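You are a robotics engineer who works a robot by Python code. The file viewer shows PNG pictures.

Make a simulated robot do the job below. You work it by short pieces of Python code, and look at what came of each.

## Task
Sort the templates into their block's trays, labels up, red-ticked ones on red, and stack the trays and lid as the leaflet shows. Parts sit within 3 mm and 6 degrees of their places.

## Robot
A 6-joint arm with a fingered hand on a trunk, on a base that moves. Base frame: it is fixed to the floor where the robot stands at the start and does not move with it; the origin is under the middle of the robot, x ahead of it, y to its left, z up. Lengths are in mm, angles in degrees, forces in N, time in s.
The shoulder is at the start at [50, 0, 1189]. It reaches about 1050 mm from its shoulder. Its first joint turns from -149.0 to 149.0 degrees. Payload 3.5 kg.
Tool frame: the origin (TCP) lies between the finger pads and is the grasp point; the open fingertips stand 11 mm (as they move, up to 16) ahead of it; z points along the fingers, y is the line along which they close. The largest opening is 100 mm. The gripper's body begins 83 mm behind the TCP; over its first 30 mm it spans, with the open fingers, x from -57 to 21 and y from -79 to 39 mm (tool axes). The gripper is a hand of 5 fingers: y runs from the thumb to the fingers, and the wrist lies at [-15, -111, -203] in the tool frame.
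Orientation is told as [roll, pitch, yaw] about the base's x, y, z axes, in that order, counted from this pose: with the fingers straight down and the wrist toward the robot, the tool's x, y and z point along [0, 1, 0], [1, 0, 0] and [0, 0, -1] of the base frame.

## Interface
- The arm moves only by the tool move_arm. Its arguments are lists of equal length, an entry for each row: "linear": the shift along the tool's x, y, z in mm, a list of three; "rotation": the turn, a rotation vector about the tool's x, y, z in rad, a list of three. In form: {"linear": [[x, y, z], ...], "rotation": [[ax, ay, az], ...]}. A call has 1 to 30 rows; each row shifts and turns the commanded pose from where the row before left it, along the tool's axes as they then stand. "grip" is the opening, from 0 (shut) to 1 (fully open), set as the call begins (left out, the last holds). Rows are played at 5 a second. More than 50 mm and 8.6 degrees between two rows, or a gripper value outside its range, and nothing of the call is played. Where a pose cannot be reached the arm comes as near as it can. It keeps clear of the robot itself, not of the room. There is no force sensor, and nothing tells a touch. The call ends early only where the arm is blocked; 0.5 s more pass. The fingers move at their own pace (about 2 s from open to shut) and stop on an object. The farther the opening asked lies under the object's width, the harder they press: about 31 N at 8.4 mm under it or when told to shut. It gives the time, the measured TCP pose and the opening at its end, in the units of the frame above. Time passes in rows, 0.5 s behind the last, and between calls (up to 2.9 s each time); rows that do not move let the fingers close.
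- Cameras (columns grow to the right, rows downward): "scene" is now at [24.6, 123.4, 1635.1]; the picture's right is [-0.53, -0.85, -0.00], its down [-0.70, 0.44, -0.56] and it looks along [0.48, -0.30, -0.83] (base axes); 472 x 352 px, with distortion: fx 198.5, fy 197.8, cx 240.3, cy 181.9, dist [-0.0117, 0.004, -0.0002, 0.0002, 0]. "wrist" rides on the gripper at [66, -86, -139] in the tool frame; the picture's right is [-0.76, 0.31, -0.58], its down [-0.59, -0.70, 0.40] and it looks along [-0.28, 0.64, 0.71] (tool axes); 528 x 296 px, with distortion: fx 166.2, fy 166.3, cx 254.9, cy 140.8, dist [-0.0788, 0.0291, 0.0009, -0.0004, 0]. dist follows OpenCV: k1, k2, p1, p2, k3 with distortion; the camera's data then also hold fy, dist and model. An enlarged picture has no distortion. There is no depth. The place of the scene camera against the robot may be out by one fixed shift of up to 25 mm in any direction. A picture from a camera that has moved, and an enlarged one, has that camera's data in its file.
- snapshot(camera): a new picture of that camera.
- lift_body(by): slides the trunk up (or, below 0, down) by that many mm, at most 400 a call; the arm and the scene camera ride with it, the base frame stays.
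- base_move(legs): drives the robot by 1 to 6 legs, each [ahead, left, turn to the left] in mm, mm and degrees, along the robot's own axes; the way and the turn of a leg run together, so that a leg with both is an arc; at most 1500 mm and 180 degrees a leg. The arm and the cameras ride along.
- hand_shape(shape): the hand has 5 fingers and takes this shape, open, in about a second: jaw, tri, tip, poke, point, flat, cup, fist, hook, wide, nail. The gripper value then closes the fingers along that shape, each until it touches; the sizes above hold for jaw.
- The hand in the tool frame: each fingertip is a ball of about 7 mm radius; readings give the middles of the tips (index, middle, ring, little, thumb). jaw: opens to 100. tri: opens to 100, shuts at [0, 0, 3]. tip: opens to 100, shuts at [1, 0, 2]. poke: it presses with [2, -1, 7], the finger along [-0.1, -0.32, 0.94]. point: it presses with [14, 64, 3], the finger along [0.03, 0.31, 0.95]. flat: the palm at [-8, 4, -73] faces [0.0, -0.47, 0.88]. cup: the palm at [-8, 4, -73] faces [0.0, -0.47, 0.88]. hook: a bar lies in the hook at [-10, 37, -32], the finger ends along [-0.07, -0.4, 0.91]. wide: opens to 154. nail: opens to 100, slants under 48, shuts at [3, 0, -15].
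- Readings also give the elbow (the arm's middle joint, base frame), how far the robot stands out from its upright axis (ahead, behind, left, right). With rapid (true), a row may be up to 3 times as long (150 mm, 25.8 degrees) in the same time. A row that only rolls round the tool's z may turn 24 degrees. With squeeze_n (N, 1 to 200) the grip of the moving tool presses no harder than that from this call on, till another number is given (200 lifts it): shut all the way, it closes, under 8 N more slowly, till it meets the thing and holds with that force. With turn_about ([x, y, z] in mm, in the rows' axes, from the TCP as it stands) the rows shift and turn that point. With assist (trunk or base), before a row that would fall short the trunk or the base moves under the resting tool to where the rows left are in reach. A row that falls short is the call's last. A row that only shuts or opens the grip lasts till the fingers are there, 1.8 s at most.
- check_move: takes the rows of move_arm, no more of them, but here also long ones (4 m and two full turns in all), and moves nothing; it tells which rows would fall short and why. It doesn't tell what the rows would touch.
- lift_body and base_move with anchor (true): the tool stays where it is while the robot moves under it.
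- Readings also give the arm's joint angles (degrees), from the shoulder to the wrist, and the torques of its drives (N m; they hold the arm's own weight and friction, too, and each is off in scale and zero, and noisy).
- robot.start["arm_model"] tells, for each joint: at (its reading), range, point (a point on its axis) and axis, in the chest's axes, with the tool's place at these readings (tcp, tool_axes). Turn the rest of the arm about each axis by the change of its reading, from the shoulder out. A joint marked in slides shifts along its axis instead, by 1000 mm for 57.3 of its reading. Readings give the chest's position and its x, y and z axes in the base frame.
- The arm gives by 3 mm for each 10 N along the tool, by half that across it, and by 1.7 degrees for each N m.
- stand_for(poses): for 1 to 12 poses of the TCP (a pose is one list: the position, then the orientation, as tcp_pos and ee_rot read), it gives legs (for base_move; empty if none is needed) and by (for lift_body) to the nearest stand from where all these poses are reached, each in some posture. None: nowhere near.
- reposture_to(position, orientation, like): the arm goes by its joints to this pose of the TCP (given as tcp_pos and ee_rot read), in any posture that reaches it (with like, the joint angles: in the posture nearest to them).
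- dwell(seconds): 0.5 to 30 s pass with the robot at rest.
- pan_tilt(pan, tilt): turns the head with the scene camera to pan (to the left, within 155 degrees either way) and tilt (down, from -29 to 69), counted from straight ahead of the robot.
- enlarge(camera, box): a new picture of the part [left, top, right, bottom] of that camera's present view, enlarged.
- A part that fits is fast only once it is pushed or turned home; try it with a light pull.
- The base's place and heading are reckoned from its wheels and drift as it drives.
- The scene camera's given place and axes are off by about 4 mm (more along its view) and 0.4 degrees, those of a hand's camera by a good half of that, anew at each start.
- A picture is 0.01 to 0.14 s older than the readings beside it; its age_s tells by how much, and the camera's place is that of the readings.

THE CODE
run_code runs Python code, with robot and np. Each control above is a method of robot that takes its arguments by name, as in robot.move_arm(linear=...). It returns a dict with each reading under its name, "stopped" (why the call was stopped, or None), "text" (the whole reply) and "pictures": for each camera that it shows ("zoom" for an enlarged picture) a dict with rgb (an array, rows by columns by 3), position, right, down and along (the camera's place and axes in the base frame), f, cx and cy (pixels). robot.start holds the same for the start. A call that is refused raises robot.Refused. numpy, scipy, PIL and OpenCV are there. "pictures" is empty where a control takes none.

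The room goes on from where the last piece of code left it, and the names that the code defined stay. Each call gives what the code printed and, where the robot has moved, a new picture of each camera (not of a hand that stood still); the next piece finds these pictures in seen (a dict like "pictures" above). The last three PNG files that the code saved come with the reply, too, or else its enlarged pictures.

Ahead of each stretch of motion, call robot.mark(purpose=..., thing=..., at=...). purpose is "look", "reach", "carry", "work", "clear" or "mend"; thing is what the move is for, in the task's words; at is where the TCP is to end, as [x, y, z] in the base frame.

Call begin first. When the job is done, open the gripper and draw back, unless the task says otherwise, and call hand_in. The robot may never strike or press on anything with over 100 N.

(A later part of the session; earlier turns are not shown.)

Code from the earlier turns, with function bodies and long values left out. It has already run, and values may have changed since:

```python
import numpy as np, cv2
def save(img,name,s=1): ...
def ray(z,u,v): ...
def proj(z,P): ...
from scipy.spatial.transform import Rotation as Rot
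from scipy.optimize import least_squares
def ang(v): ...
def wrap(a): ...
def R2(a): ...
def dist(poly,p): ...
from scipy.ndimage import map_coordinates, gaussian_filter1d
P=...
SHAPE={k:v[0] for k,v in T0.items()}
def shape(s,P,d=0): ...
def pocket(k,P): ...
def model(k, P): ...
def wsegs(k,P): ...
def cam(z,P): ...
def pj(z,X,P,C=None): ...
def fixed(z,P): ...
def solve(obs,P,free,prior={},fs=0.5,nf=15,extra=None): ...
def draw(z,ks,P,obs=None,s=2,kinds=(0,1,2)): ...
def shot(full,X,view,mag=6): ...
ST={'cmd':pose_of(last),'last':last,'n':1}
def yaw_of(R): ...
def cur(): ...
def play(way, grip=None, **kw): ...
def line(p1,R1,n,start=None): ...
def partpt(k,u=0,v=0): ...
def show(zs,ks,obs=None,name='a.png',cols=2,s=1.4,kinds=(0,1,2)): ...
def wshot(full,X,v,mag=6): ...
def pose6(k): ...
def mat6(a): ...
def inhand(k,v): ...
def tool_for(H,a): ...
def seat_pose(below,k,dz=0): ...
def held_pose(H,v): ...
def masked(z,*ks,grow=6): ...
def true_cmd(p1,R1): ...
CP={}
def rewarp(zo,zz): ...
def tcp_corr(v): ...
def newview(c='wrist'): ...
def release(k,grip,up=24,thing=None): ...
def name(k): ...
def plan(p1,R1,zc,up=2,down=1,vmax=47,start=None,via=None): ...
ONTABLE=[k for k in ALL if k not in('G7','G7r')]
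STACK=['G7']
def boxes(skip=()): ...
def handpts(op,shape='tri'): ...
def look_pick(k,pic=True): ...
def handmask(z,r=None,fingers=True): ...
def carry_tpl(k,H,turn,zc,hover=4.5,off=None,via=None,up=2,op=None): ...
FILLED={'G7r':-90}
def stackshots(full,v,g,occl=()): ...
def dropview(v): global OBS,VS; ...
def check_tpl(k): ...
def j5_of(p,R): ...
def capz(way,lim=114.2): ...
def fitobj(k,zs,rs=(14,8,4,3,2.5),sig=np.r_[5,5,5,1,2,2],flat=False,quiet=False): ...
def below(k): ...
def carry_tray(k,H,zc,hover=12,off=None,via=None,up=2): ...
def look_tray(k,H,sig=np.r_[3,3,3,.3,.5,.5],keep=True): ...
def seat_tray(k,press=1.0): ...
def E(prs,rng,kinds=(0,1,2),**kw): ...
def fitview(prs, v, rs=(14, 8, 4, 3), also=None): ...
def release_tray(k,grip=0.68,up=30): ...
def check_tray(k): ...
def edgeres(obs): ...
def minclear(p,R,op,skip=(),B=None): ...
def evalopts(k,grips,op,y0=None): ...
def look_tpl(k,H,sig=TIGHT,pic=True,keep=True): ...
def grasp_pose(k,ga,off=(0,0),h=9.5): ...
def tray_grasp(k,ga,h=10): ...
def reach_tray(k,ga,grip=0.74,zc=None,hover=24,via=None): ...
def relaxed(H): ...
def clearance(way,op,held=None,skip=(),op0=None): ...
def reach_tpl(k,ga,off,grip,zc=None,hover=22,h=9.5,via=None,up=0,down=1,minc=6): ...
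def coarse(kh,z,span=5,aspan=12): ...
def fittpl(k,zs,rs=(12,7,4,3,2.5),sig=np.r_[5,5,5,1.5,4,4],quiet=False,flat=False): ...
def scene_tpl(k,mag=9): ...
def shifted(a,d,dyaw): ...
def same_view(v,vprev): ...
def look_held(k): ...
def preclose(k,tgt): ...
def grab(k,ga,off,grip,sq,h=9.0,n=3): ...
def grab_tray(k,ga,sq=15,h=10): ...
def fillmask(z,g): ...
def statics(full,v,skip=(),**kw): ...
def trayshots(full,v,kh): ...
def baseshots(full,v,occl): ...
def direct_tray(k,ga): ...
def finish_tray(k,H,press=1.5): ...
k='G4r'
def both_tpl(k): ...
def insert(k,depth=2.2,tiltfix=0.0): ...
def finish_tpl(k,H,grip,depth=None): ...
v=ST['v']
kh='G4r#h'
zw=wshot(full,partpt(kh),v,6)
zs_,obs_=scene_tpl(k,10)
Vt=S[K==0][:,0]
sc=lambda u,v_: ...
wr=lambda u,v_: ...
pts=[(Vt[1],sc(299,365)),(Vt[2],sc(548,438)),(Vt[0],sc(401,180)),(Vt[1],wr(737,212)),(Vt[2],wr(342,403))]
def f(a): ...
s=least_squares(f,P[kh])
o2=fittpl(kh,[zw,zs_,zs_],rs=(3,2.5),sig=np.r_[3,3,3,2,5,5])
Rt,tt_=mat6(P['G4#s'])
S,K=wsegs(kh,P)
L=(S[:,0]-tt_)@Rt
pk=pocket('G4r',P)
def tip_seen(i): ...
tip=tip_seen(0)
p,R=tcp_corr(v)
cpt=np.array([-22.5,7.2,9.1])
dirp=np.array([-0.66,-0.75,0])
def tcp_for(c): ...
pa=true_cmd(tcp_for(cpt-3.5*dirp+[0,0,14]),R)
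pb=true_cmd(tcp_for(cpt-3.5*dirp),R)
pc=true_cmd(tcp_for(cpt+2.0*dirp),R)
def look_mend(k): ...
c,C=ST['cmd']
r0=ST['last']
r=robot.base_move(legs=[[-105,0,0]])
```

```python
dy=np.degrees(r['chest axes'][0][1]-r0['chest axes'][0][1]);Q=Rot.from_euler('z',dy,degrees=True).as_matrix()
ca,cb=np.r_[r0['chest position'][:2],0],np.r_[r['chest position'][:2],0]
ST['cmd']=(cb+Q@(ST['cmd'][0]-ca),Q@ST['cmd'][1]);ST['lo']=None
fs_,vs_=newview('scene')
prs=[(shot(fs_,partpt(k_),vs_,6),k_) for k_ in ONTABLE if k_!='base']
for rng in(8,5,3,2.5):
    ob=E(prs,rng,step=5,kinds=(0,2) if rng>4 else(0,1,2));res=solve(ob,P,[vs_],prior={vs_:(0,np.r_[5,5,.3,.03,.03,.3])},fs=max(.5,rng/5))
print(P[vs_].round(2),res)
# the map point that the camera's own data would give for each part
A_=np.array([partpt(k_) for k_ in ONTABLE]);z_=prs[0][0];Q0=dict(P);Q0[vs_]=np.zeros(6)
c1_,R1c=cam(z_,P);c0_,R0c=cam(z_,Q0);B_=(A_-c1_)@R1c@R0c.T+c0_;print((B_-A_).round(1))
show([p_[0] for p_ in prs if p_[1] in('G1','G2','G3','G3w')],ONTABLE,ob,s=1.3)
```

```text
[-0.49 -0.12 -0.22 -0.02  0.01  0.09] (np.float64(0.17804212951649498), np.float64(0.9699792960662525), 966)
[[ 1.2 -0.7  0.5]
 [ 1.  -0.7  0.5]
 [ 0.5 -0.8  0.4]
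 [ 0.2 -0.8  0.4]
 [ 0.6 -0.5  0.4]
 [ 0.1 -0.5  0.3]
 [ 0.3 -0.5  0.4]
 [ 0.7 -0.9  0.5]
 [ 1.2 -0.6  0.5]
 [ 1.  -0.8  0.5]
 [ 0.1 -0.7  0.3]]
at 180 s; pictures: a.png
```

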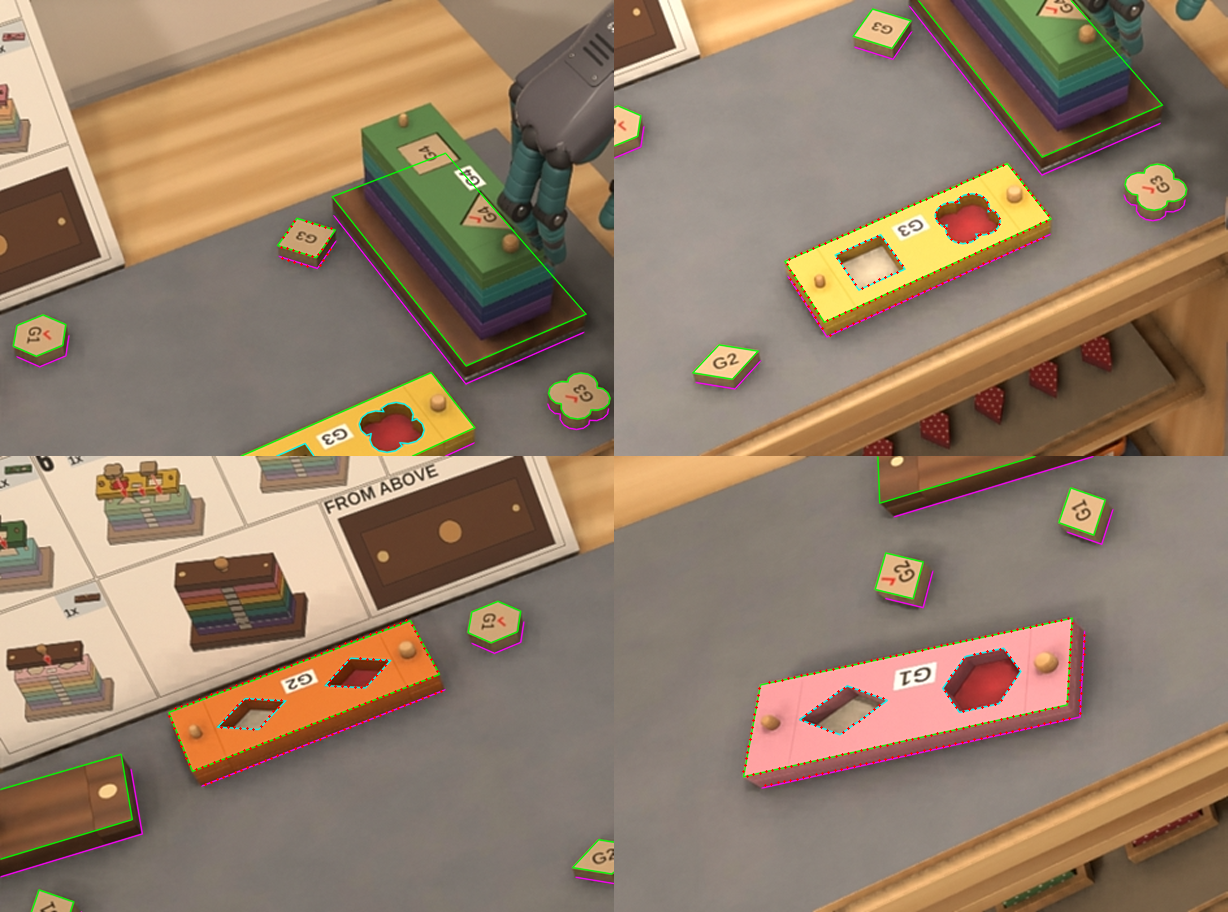

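```python
def handpts(op,shape='tri'):
    h=op/2+8.0;S=[([0,-h-1,3.3],8),([0,-h-10,-16],11),([0,-h/2-25,-50],14),([0,-25,-85],24),([-15,10,-85],34),([-15,-25,-125],45),([66,-86,-139],28),([-15,-60,-165],45),([-15,-111,-203],55),([-23,-17,-42],8),([-33,-16,-50],8)]
    for x in(9,-9): S+=[([x,h,3.7],7),([x,h+5,-18],9),([x,h/2+22,-55],12)]
    S+=[([-27,22,-48],11),([-43,14,-55],11),([-45,22,-88],13),([-25,0,-34],9),([-38,-2,-43],9)]
    return np.array([s[0] for s in S],float),np.array([s[1] for s in S],float)
OFF=np.array([-0.3,1.9,0.0])
P['G3#s']=pose6('G3');k='G3w'
evalopts(k,[(90*i,(0,0)) for i in range(4)],41)
reach_tpl(k,0,(0,0),0.41,h=9.5,down=2,hover=24)
```

```text
G3w ga 0 yaw 35 rel 60 m 40 (4.2, 'base') | turn 0 yaw 89 clr -0.7; turn -180 yaw -91 clr -4.3; turn -90 yaw -1 clr -0.7
  x 90 125 -106 (-0.3, 'base')
  x 180 -145 -69 (2.5, 'base')
  x 270 -55 85 (-1.7, 'base')
rows 11 reach 744..768 j5 108.2 rel 125 | every row is in reach
clear . . . . . . 21G4#s 19G4#s 19G4#s 14G4#s 11G4#s
t 182.4 tcp [614.9, -627.6, 866.1] [0.6, 0.1, 34.7] open 40.0 tips [[9.2, 27.2, 4.1], [-9.3, 27.8, 3.4], [-0.2, -27.8, 2.5]] q [24.7, 81.1, 0.0, 16.6, 35.0, -65.1, -69.7] 
vw91 [-0.59 -0.47 -0.27  0.01  0.01  0.17] [  0.17   0.92 212.  ] 
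G3w [ 614.33 -628.08   35.08] moved [-0.03  0.06  0.15] tcp-cmd [-0.07  2.92 -0.94]
at 182 s; pictures: scene, wrist, a.png
```

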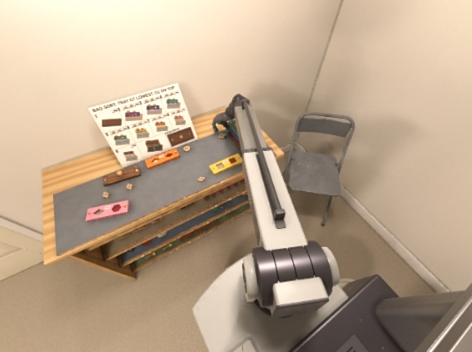

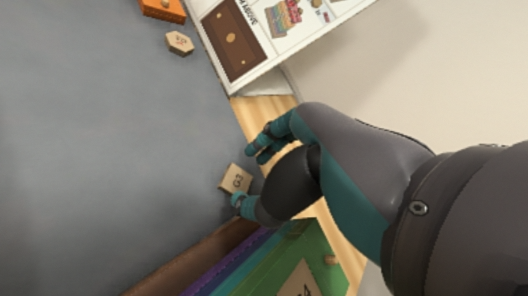

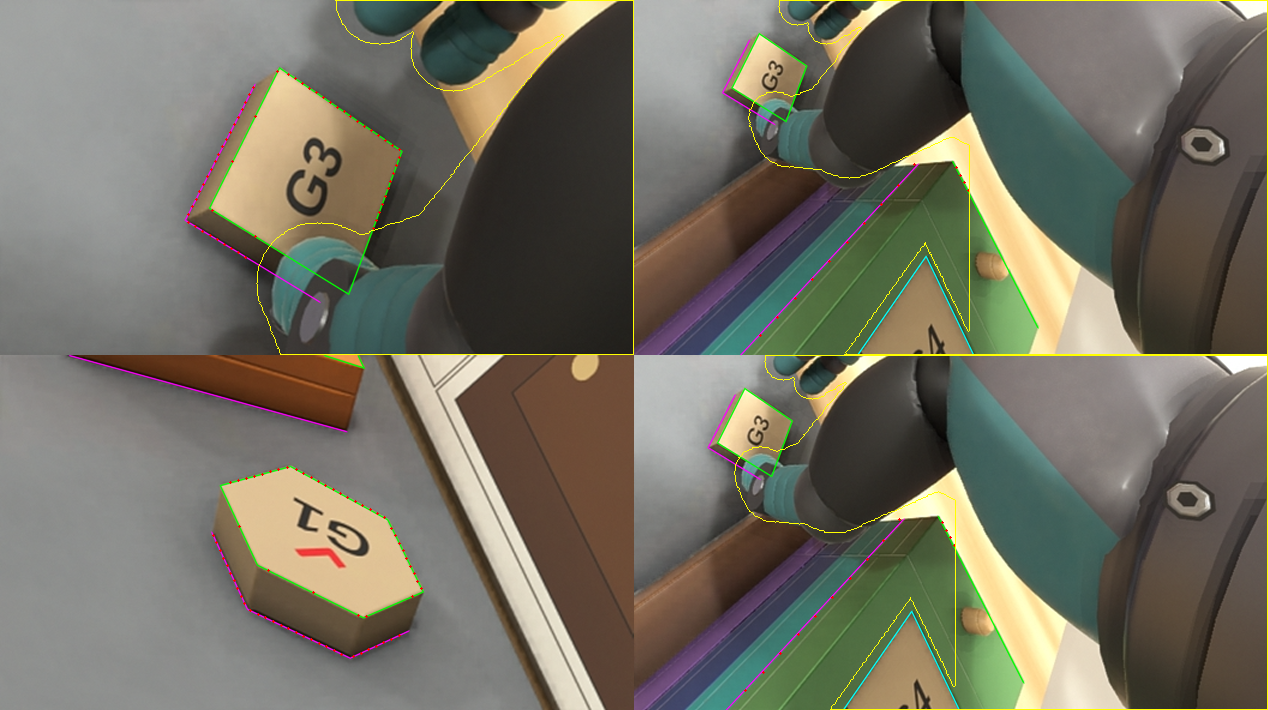

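```python
H0=grab(k,0,(0,0),None,6,h=9.7,n=3)
assert 24<ST['last']['opening']<33
carry_tpl(k,H0,-90,885,up=3,hover=4.0,off=[0.3,2.2,0])
H=look_tpl(k,H0)
```

```text
t 183.5 tcp [614.6, -628.7, 843.4] [-0.4, -0.3, 35.3] open 40.0 tips [[9.2, 27.2, 4.1], [-9.3, 27.8, 3.4], [-0.2, -27.8, 2.5]] q [24.8, 79.3, 0.0, 16.7, 35.8, -63.2, -72.0] 
vw92 [-0.74  0.8   0.07 -0.02  0.04  0.21] [  0.14   1.   115.  ] 
grasp err [0.03 0.   0.12]
t 184.6 tcp [614.4, -628.7, 843.6] [-0.4, -0.3, 35.3] open 28.2 tips [[8.7, 20.8, 4.2], [-9.0, 19.8, 3.7], [-0.6, -23.4, 2.9]] q [24.8, 79.3, 0.0, 16.7, 35.8, -63.2, -72.0] 
coarse [-0.4 -0.7 -2. ]
G3w#h flat [ 613.59 -628.55   33.49  840.54    0.      0.  ] [  0.12   0.93 188.  ]
in hand [ 0.08 -1.42  2.56] [-1.88  0.38  0.32]
G3w#f free [ 613.5  -628.52   33.4   840.7    -0.36    0.25] [  0.07   0.93 190.  ]
moved [-0.75 -0.47 -1.59  0.    0.    0.  ] tcp [ 614.77 -627.79  843.11]
rows 11 reach 500..769 j5 65.1 rel 60 | every row is in reach
clear 9base 10G4#s 11G4#s 18G4#s . . . 25G3 17G3 8G3 4G3
yaw 35 -> 1
t 187.3 tcp [422.3, -510.5, 863.7] [0.0, -0.1, 1.0] open 28.6 tips [[8.7, 20.8, 4.2], [-9.4, 19.1, 3.7], [-0.6, -23.4, 2.9]] q [16.9, 75.9, 0.0, 1.3, 16.0, -41.4, -26.5] 
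vw94 [ 0.1   0.24 -0.08 -0.02  0.08  0.07] [  0.18   0.96 736.  ] [ 0.01 -0.    0.02]
G3w#h free [ 418.72 -511.67   -1.84  860.97    0.38    0.28] [  0.3    0.84 183.  ]
in hand [ 0.19 -1.34  2.6 ] [-2.78  0.4   0.36]
free fit diff [ 0.39 -0.26  0.05 -0.79 -0.24 -0.17]
bottom err [-0.79  0.74  4.52 -0.8 ] tilt [0.4 0.3] tcp [ 420.06 -511.84  863.57] tcp-cmd [-0.51  2.74  0.56]
at 187 s; pictures: scene, wrist, a.png
```

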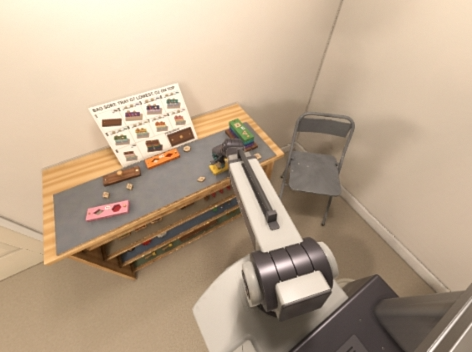

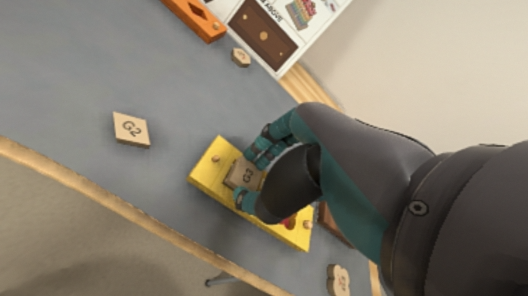

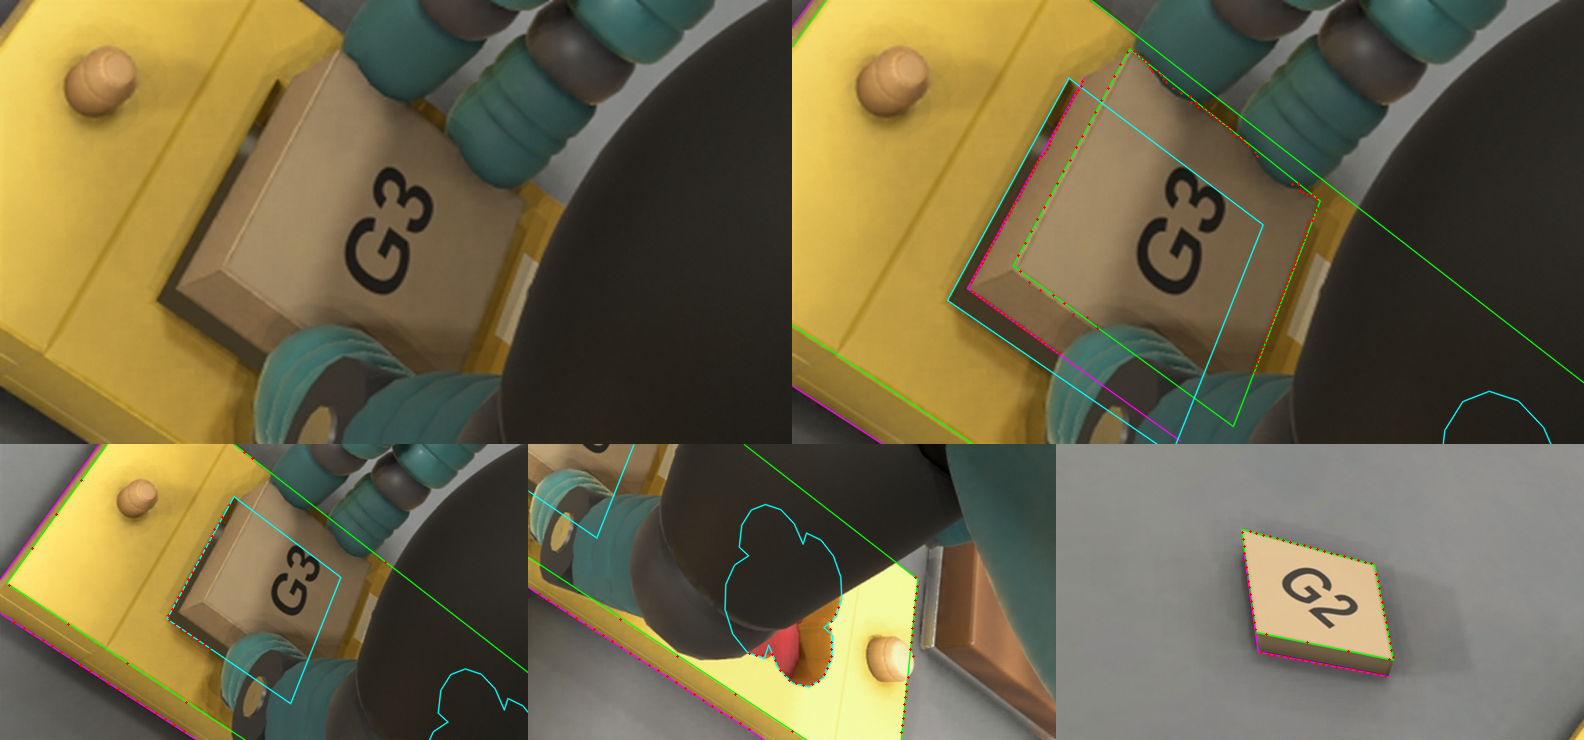

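```python
print(k, ST['err'] if 'err' in ST else None)
import inspect
H=finish_tpl(k,H,0.41)
```

```text
G3w [-0.78996567  0.7358259   4.52373651 -0.80325226]
t 188.4 tcp [422.5, -511.3, 857.4] [-0.1, -0.1, 1.5] open 28.6 tips [[8.7, 20.8, 4.2], [-9.4, 19.1, 3.7], [-0.6, -23.4, 2.9]] q [17.0, 75.2, 0.0, 1.5, 16.8, -40.9, -27.7] 
vw95 [-0.1   1.35 -0.79  0.02  0.01  0.1 ] [  0.19   0.98 668.  ] [ 0.05 -0.03 -0.02]
G3w#h free [ 419.46 -512.12   -1.11  854.27    0.42    0.26] [  0.23   0.85 184.  ]
in hand [ 0.26 -1.45  2.63] [-2.58  0.45  0.35]
free fit diff [ 0.15 -0.16  0.22 -0.42  0.09 -0.98]
bottom err [-0.11  0.33 -2.18 -0.05] tilt [0.4 0.3] tcp [ 420.91 -512.34  856.9 ] tcp-cmd [-0.45  2.96  1.47]
tcp over tray 11.31
t 190.4 tcp [420.6, -512.5, 880.0] [-0.2, -0.1, 1.5] open 42.2 tips [[8.6, 26.9, 3.9], [-9.1, 28.6, 4.3], [-0.8, -29.1, 3.1]] q [17.1, 77.8, 0.0, 1.2, 16.0, -43.4, -26.7] 
vw96 [-0.28  0.48  0.32 -0.03 -0.01  0.13] [  0.16   0.99 632.  ] [-0.02 -0.01  0.01]
at 190 s; pictures: scene, wrist, a.png, c.png
```

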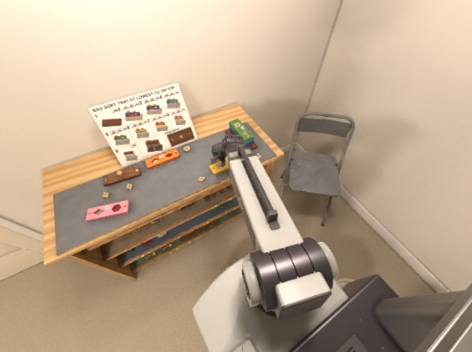

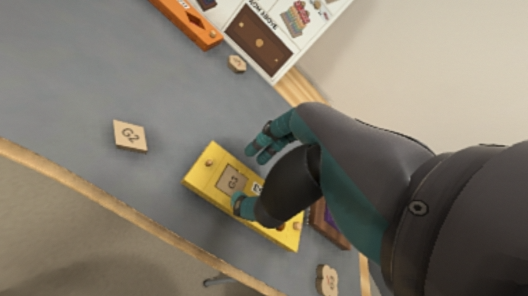

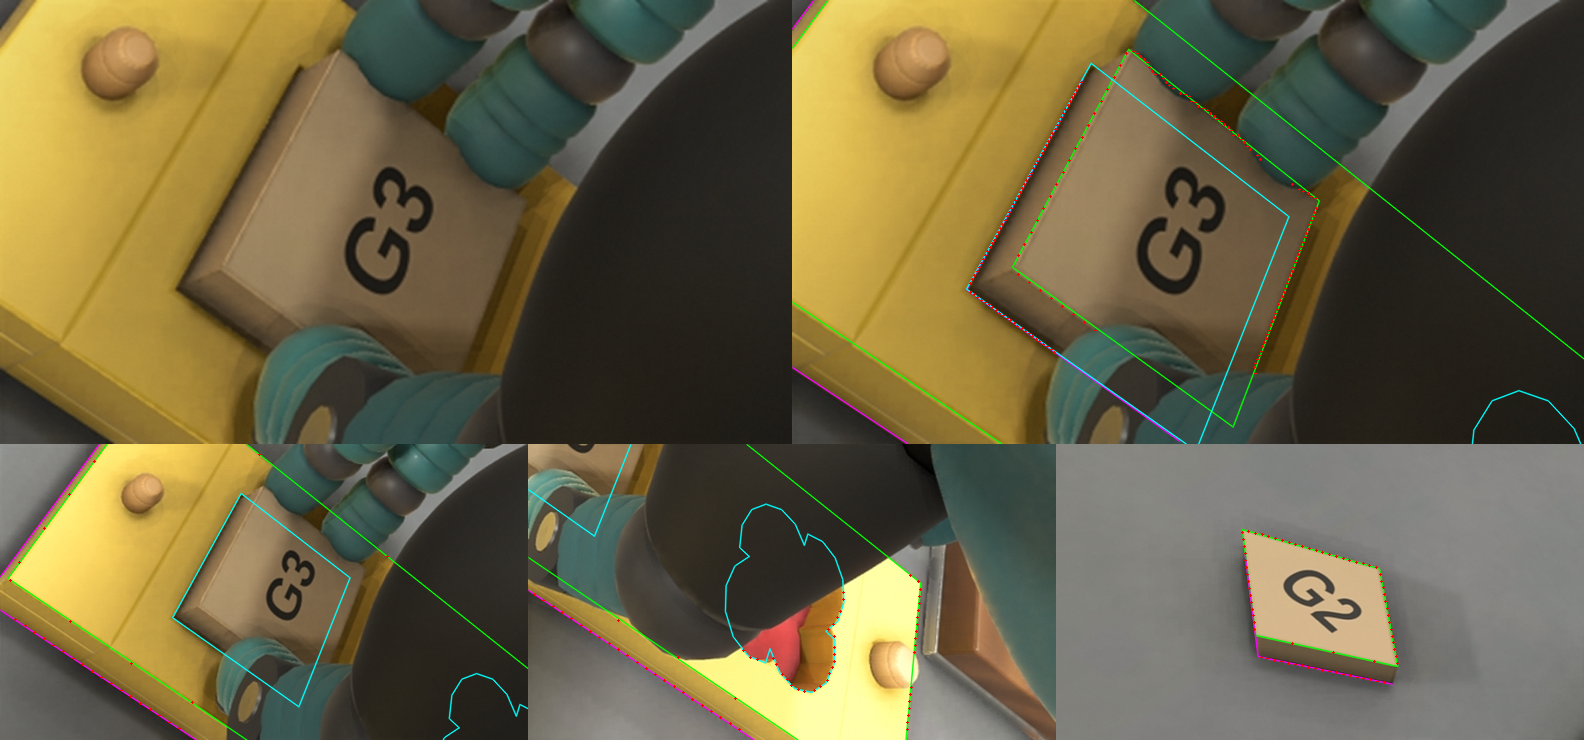

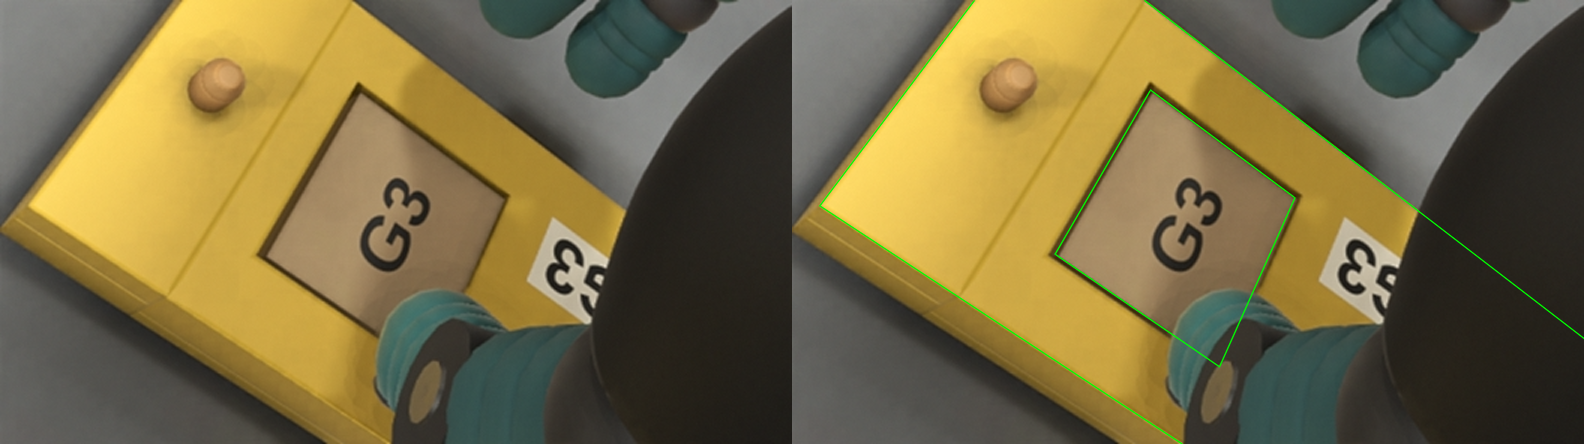

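```python
print('on table'); evalopts('G3r',[(a,(0,0)) for a in (0,-90,90,180,-45,45)],55)
print(shape('clo',P).round(1).tolist() if SHAPE['G3r']=='clo' else SHAPE)
```

```text
on table
G3r ga 0 yaw 1 rel 40 m 84 (10.9, 'base') | turn 0 yaw 89 clr -7.7; turn -180 yaw -91 clr -3.9; turn -90 yaw -1 clr 2.1
G3r ga -90 yaw -89 rel -67 m 99 (27.0, 'G3') | turn 0 yaw -1 clr 2.1; turn 90 yaw 89 clr -7.7; turn -90 yaw -91 clr -3.9
G3r ga 90 yaw 91 rel 129 m 94 (19.0, 'G4#s') | turn 90 yaw -91 clr -3.9; turn -180 yaw -1 clr 2.1; turn -90 yaw 89 clr -7.7
G3r ga 180 yaw -179 rel -154 m 26 (4.7, 'base') | turn 0 yaw -91 clr -3.9; turn 90 yaw -1 clr 2.1; turn -180 yaw 89 clr -7.7
G3r ga -45 yaw -44 rel -14 m 54 (15.1, 'base') | turn 0 yaw 44 clr -0.7; turn 90 yaw 134 clr -0.7; turn -180 yaw -136 clr -0.7; turn -90 yaw -46 clr -0.7
G3r ga 45 yaw 46 rel 87 m 162 (16.6, 'base') | turn 0 yaw 134 clr -0.7; turn 90 yaw -136 clr -0.7; turn -180 yaw -46 clr -0.7; turn -90 yaw 44 clr -0.7
[[14.7, -0.8], [17.5, 3.4], [18.2, 8.3], [16.7, 13.1], [13.1, 16.7], [8.3, 18.2], [3.4, 17.5], [0.8, 14.7], [-3.4, 17.5], [-8.3, 18.2], [-13.1, 16.7], [-16.7, 13.1], [-18.2, 8.3], [-17.5, 3.4], [-14.7, 0.8], [-17.5, -3.4], [-18.2, -8.3], [-16.7, -13.1], [-13.1, -16.7], [-8.3, -18.2], [-3.4, -17.5], [-0.8, -14.7], [3.4, -17.5], [8.3, -18.2], [13.1, -16.7], [16.7, -13.1], [18.2, -8.3], [17.5, -3.4]]
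at 190 s; pictures: none, as the robot has not moved
```

```python
k='G3';H0=direct_tray(k,-90)
```

```text
rows 6 reach 501..518 j5 43.0 rel 20 | every row is in reach
clear . 20G3 13G3 7G3 7G3 7G3
t 192.4 tcp [421.4, -549.6, 844.0] [0.0, -0.1, -1.0] open 73.6 tips [[9.1, 44.4, 3.8], [-8.6, 43.5, 4.3], [0.5, -43.4, 3.2]] q [20.7, 74.0, 0.0, 2.2, 18.4, -40.0, -30.1] 
vw97 [-0.43 -0.02 -0.96  0.01  0.02  0.05] [  0.16   0.99 302.  ] 
grasp err [0.02 0.07 0.09]
t 193.9 tcp [421.5, -549.7, 844.1] [0.0, -0.1, -1.0] open 56.5 tips [[8.8, 32.0, 3.0], [-8.6, 32.8, 3.6], [-0.1, -40.4, 3.2]] q [20.7, 74.0, 0.0, 2.2, 18.4, -40.0, -30.1] 
vw98 [-0.43  0.14 -0.98 -0.03  0.02  0.03] [  0.21   1.   121.  ] 
vs before [0.05 0.   0.13]
G3#h [ 417.62 -549.34   88.98  845.59    0.      0.  ] [  0.18   0.97 229.  ]
in hand [-0.06 -3.21 -2.23] [89.91 -0.07  0.27]
G3#f [ 417.65 -549.28   88.9   845.49   -0.21   -0.25] [  0.11   0.97 230.  ]
in hand [-0.01 -3.18 -2.13] [89.83 -0.27  0.02]
moved [-1.2   0.02  0.02  0.    0.    0.  ] tcp [ 420.84 -549.33  843.38]
at 194 s; pictures: scene, wrist, a.png
```

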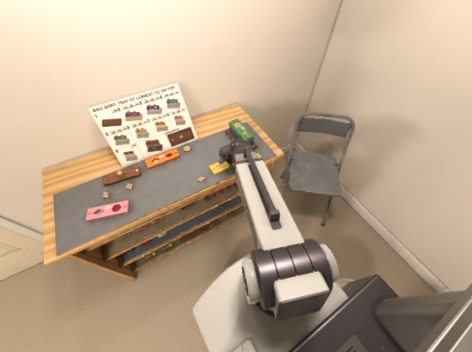

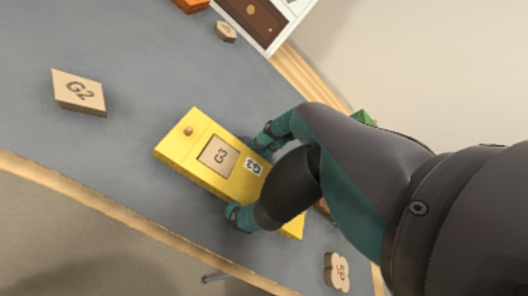

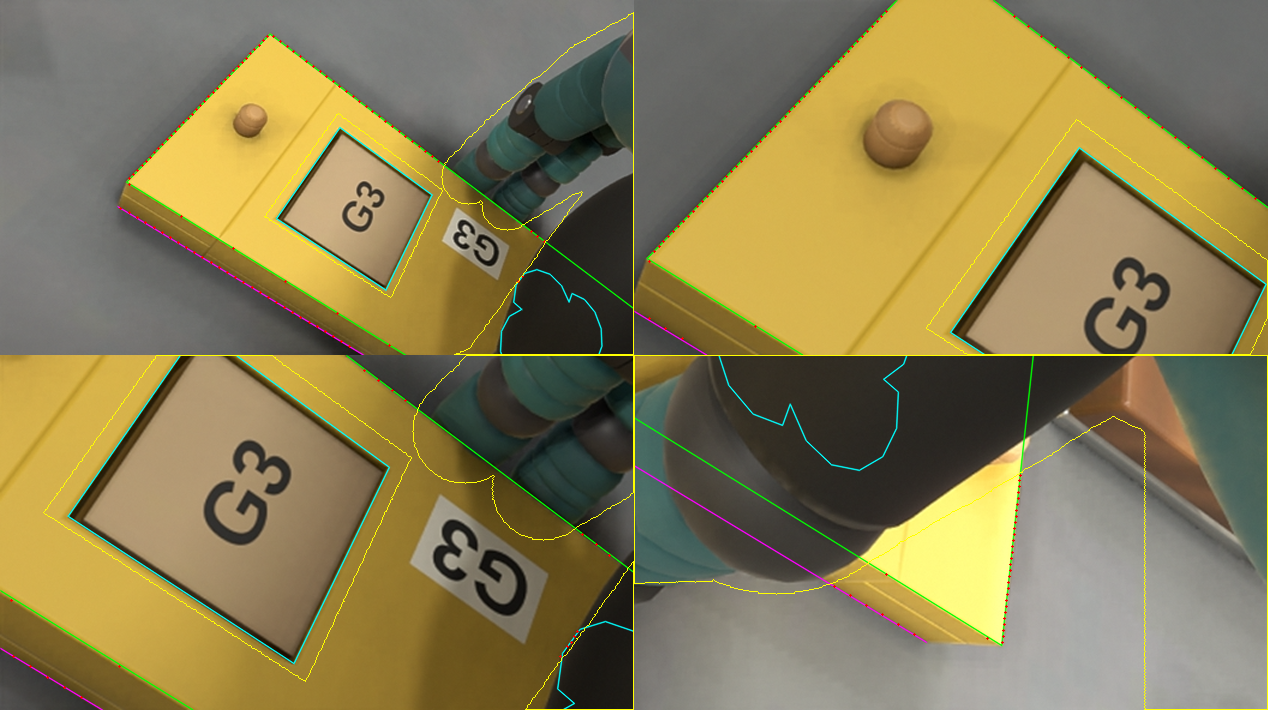

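```python
H0=relaxed(H0)
p1,R1=tool_for(H0,seat_pose(below(k),k,12));print(p1,yaw_of(R1))
for up in (2,3):
    way=capz(plan(p1-np.array([0.3,2.3,0]),R1,zc=max(956,p1[2]+20),up=up,down=1));print(len(way));cl=clearance(way,57,held=(k,H0))
best=None
for up in (2,3,4):
    way=capz(plan(p1-np.array([0.3,2.3,0]),R1,zc=max(956,p1[2]+20),up=up,down=1));cl=clearance(way,57,held=(k,H0),skip=(k,))
    if min(c[0] for c in cl[2:-2])>12: best=up;break
print(best)
if best:
    carry_tray(k,H0,956,off=[0.3,2.3,0],up=best);H=look_tray(k,H0)
```

```text
[ 535.91787837 -711.32003981  938.60291802] -91.19053266806094
16
clear -2G3 6G3pin . . . . . . . . . . 24G4#spin 18G4#spin 11G4#spin 8G4#spin
17
clear -2G3 6G3pin . . . . . . . . . . . 24G4#spin 18G4#spin 11G4#spin 8G4#spin
clear 22base 23base . . . . . . . . . . 24G4#spin 18G4#spin 11G4#spin 8G4#spin
2
rows 16 reach 505..713 j5 77.2 rel 74 | every row is in reach
clear 22base 23base . . . . . . . . . . 24G4#spin 18G4#spin 11G4#spin 8G4#spin
yaw -1 -> -91
t 197.6 tcp [537.0, -711.6, 938.2] [-0.1, -0.2, -91.2] open 51.4 tips [[8.2, 31.0, 3.5], [-8.3, 30.3, 4.6], [1.4, -35.7, 3.6]] q [17.5, 86.2, 0.0, 13.5, -36.4, -77.2, 79.2] 
vw99 [-0.36  0.04 -0.38  0.01  0.   -0.05] [ 0.19  0.9  86.  ] 
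G3#h [ 536.23 -711.05   -1.69  939.05   -0.22    0.84] [  0.09   0.98 229.  ]
in hand [ 0.09 -1.96 -1.67] [89.47 -0.81 -0.15]
bottom err [ 0.11 -1.51 10.73 -0.42] tilt [-0.2  0.8] tcp [ 536.1  -713.02  937.39] tcp-cmd [ 0.48  0.6  -1.22]
at 198 s; pictures: scene, wrist, a.png
```

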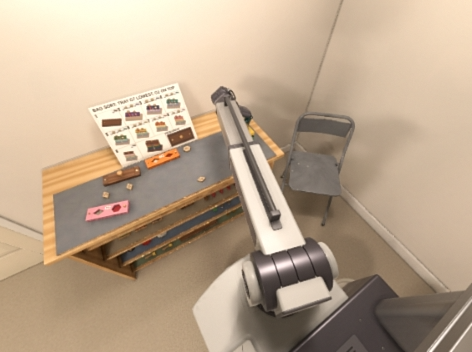

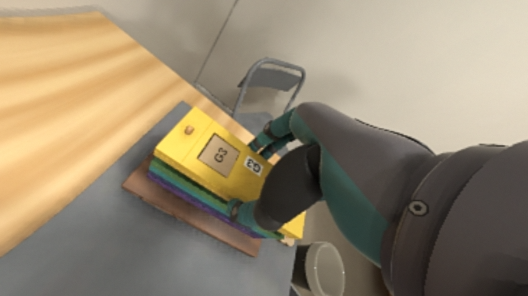

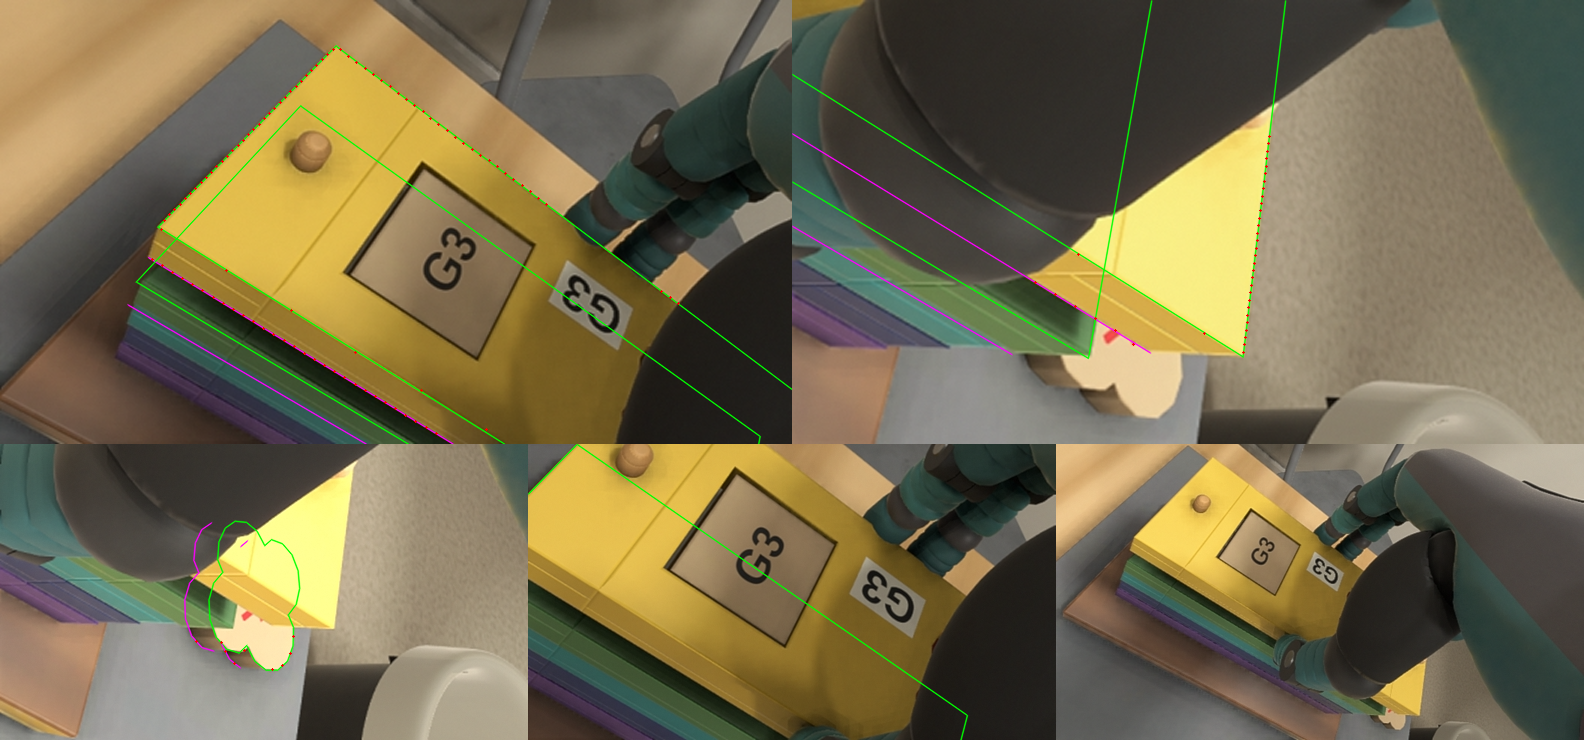

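```python
print([(g,P[g+'#s'].round(2)) for g in STACK],P['base'])
def recheck(k):
    full,v=newview();g=below(k);kh=k+'#h'
    P[kh]=held_pose(H,v)
    st=[]
    for u,w in ((85,29),(-85,29),(0,29),(50,29),(85,0)):
        X=partpt(g,u,w);uv,ww=proj(full,X)
        if ww>30 and 0<uv[0]<315 and 0<uv[1]<296: st.append((masked(wshot(full,X,v,6),kh,grow=5),g))
    ex=baseshots(full,v,(kh,))
    ob=fitview(st+ex,v,rs=(8,5,4,3))
    P[kh]=held_pose(H,v);zs=trayshots(full,v,kh);o2=fitobj(kh,zs,rs=(8,4,3,2.5),sig=np.r_[3,3,3,.3,.5,.5])
    w=seat_pose(g,k);a=P[kh];Ro,t=mat6(a);b=t+Ro@[0,0,-16];e=np.r_[b-np.r_[w[:2],w[3]-16],wrap(a[2]-w[2])]
    print('bottom err',e.round(2),'tcp',tcp_corr(v)[0].round(2))
    ims=[draw(s[0],[s[1]],P,ob,s=1) for s in (st+ex)[:9]]
    while len(ims)%3: ims.append(ims[0]*0)
    save(np.vstack([np.hstack(ims[i:i+3]) for i in range(0,len(ims),3)]),'b.png')
    return e
e=recheck(k)
```

```text
[('G7', array([ 535.75, -709.24,   -1.53,  864.42,   -0.09,   -0.01])), ('G6', array([ 535.3 , -709.77,   -1.02,  880.42,    0.  ,    0.  ])), ('G5', array([ 535.92, -710.21,   -1.14,  896.42,    0.  ,    0.  ])), ('G4', array([ 535.89, -709.61,   -1.28,  912.42,    0.  ,    0.  ]))] [ 534.94187438 -709.59273173   -1.54026941]
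vw100 [-0.26  0.69 -0.58  0.02  0.05  0.07] [  0.22   0.95 173.  ] 
G3#h [ 536.35 -710.49   -1.62  938.85   -0.35    0.91] [  0.12   0.98 228.  ]
bottom err [ 0.21 -0.98 10.53 -0.34] tcp [ 536.26 -712.48  937.23]
at 198 s; pictures: b.png
```

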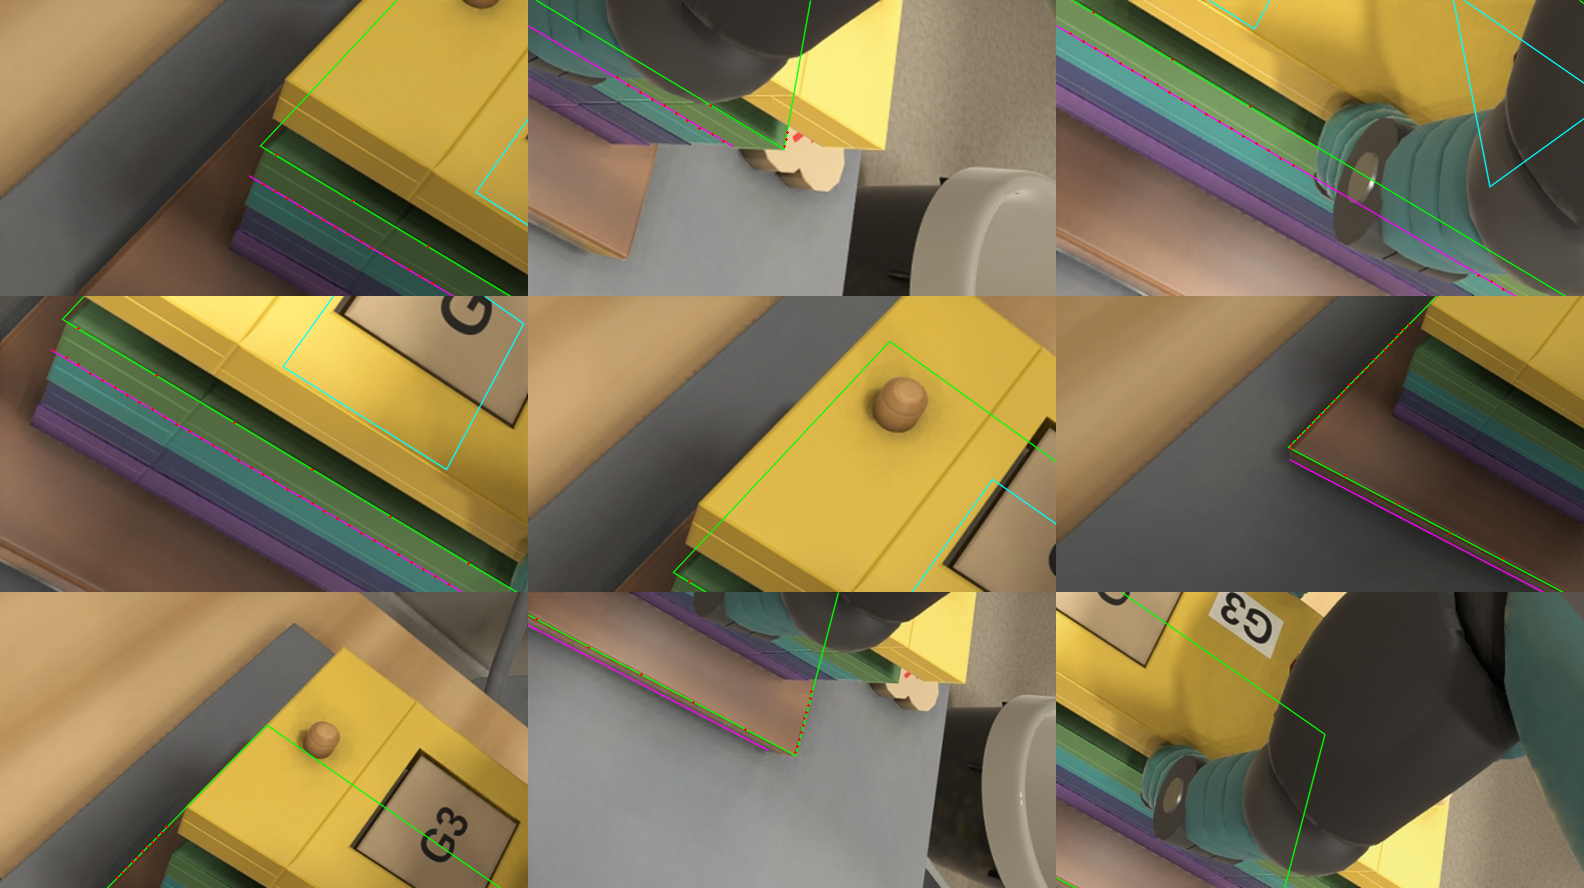

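```python
ST['err']=e;H=inhand(k+'#h',ST['v']);H=finish_tray(k,H)
```

```text
in hand [ 0.05 -1.99 -1.63] [89.43 -0.84 -0.28]
t 199.1 tcp [535.2, -710.7, 926.4] [0.7, 0.1, -91.1] open 51.4 tips [[8.2, 31.0, 3.5], [-8.3, 30.3, 4.6], [0.0, -35.8, 3.2]] q [17.5, 85.2, 0.0, 13.3, -36.3, -76.0, 80.0] 
vw101 [-1.11  0.15 -0.4   0.01  0.07  0.06] [ 0.18  0.92 83.  ] 
G3#h [ 534.03 -708.98   -1.27  927.96   -0.17    0.25] [  0.08   0.99 226.  ]
in hand [-0.31 -1.97 -1.9 ] [89.88 -0.87 -0.21]
bottom err [-1.92  0.59 -0.36  0.  ] tilt [-0.2  0.2] tcp [ 534.32 -710.95  926.06] tcp-cmd [-0.4   1.77 -0.5 ]
t 201.0 tcp [533.6, -712.3, 955.5] [0.7, 0.1, -91.1] open 69.4 tips [[8.5, 40.8, 3.8], [-8.4, 41.0, 3.6], [0.3, -42.5, 3.5]] q [17.5, 87.6, 0.0, 13.2, -35.9, -77.8, 78.6] 
vw102 [-1.17  0.7  -0.93  0.05  0.05 -0.01] [  0.18   0.93 112.  ] 
G3#s [ 534.23 -708.4    -1.11  928.42    0.      0.  ] [  0.48   0.82 398.  ]
G3#f [ 534.28 -708.78   -1.02  927.76    0.23    0.05] [  0.12   0.98 406.  ]
off base [-0.71  1.2   0.43]
at 201 s; pictures: scene, wrist, a.png, c.png
```

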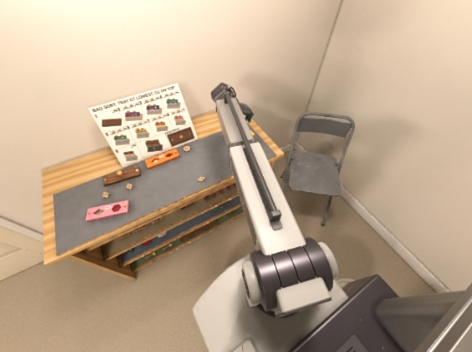

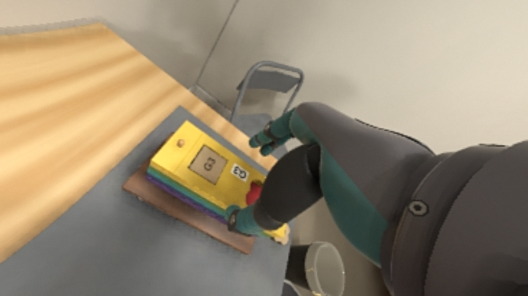

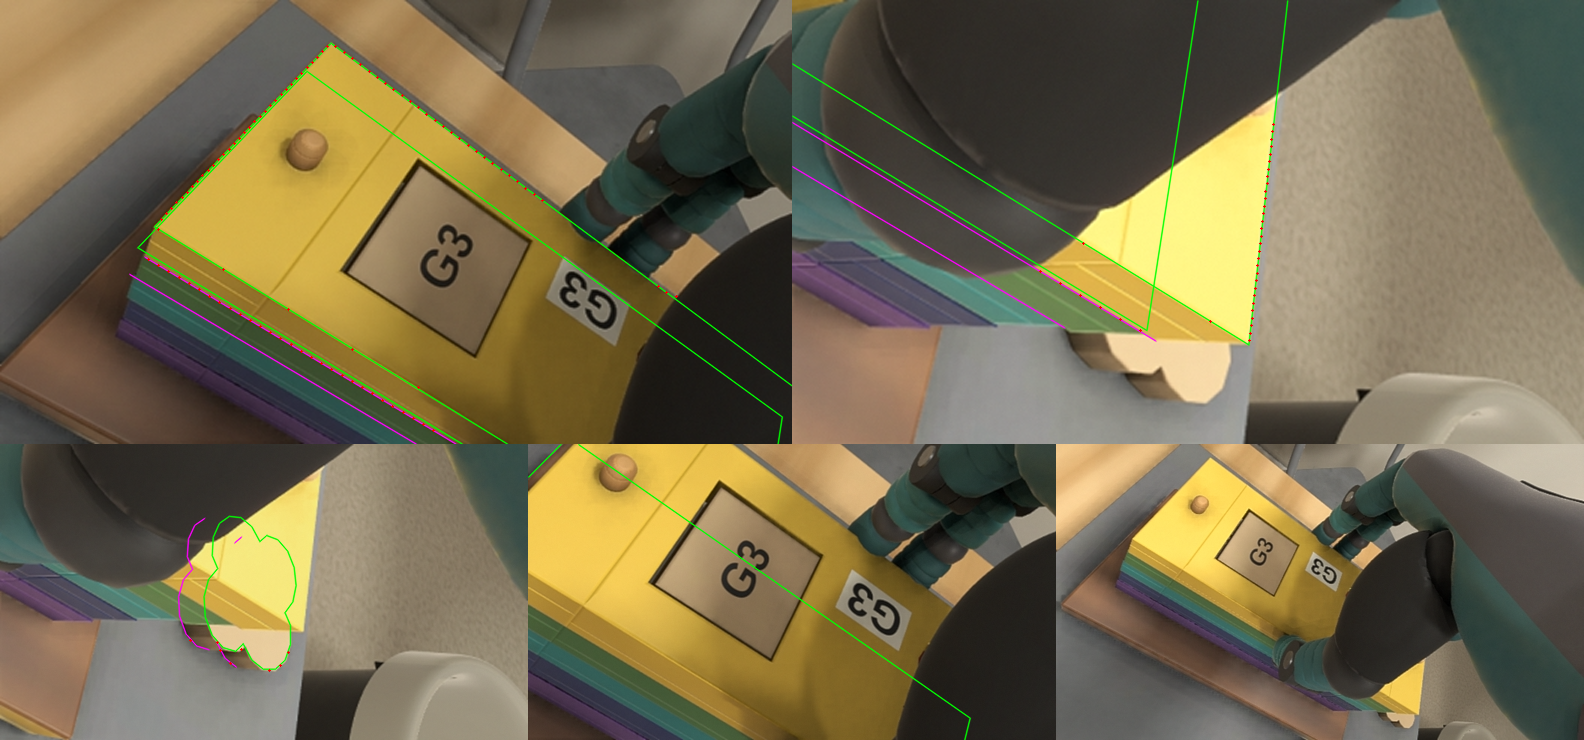

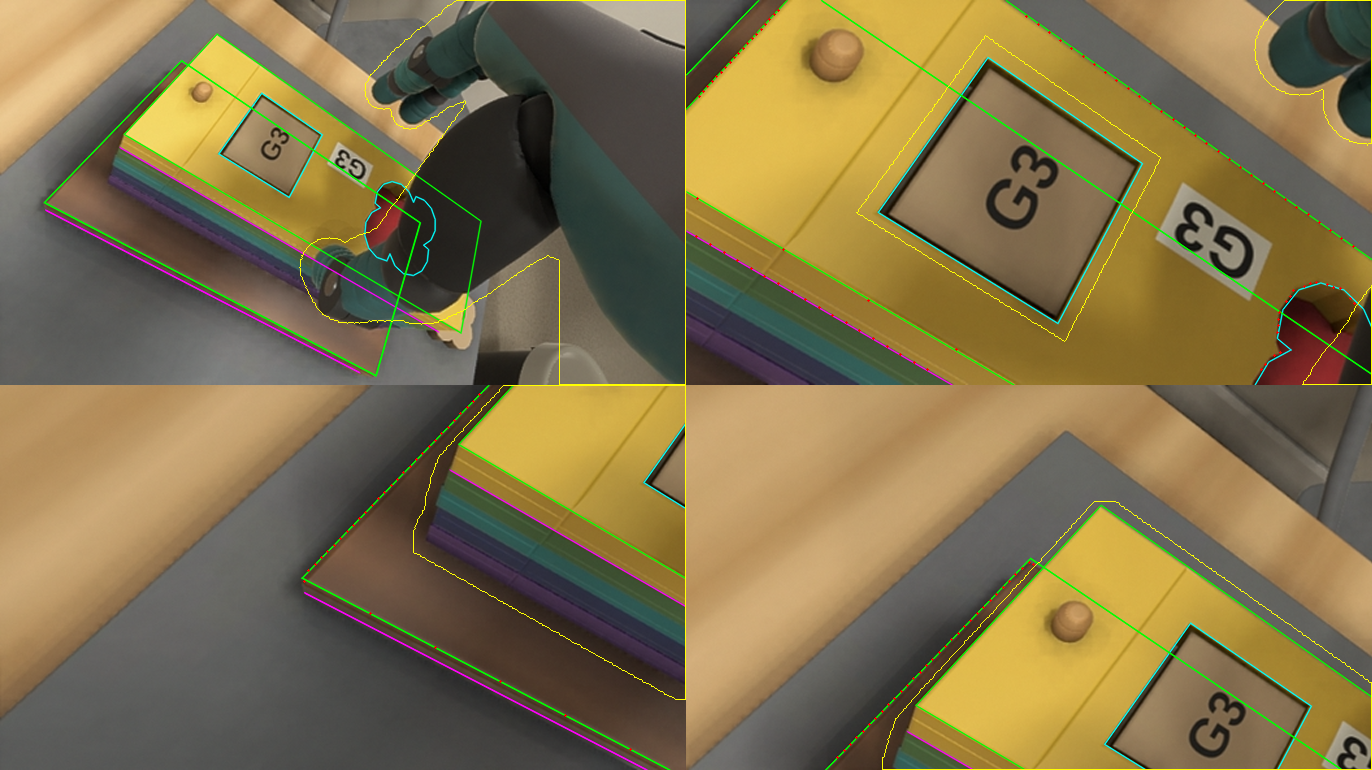

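```python
P['G3#s'][:4]=[534.27,-708.7,-1.05,928.0]
k='G3r';evalopts(k,[(-90,(0,0))],50)
tgt,Rg=grasp_pose(k,-90,(0,0),9.5)
for down in (1,2,3,4,5):
    way=capz(plan(tgt+[0,0,22]-OFF,Rg,zc=ST['cmd'][0][2]+3,up=0,down=down));print(down,len(way));cl=clearance(way,52,op0=69)
```

```text
G3r ga -90 yaw -89 rel -67 m 99 (39.1, 'base') | turn 0 yaw -91 clr 29.0; turn 90 yaw -1 clr -7.7; turn -180 yaw 89 clr 30.4
1 7
clear 21G3#s 15G3#s -3G3#s 4G3#s . . 19G3r
2 8
clear 21G3#s 21G3#s 14G3#s 10G3#s . . . 19G3r
3 8
clear 21G3#s 21G3#s 17G3#s 24G3#s . . . 19G3r
4 9
clear 21G3#s 21G3#s 20G3#s . . . . 24G3r 19G3r
5 10
clear 21G3#s 21G3#s 20G3#s . . . . . 23G3r 19G3r
at 201 s; pictures: none, as the robot has not moved
```

```python
reach_tpl(k,-90,(0,0),0.52,down=3)
```

```text
rows 8 reach 566..693 j5 77.3 rel 73 | every row is in reach
clear 21G3#s 21G3#s 17G3#s 24G3#s . . . 19G3r
t 203.3 tcp [378.2, -713.2, 864.3] [0.0, 0.2, -89.5] open 53.7 tips [[9.7, 32.9, 3.8], [-9.2, 33.0, 4.9], [0.4, -34.3, 3.0]] q [22.6, 77.9, 0.0, 5.6, -36.9, -66.6, 78.6] 
vw103 [-0.52 -0.24 -1.15  0.03 -0.05  0.  ] [  0.18   0.91 391.  ] 
G3r [ 377.95 -712.02    0.53] moved [-0.34  1.   -0.08] tcp-cmd [ 0.12  2.11 -1.37]
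at 203 s; pictures: scene, wrist, a.png
```

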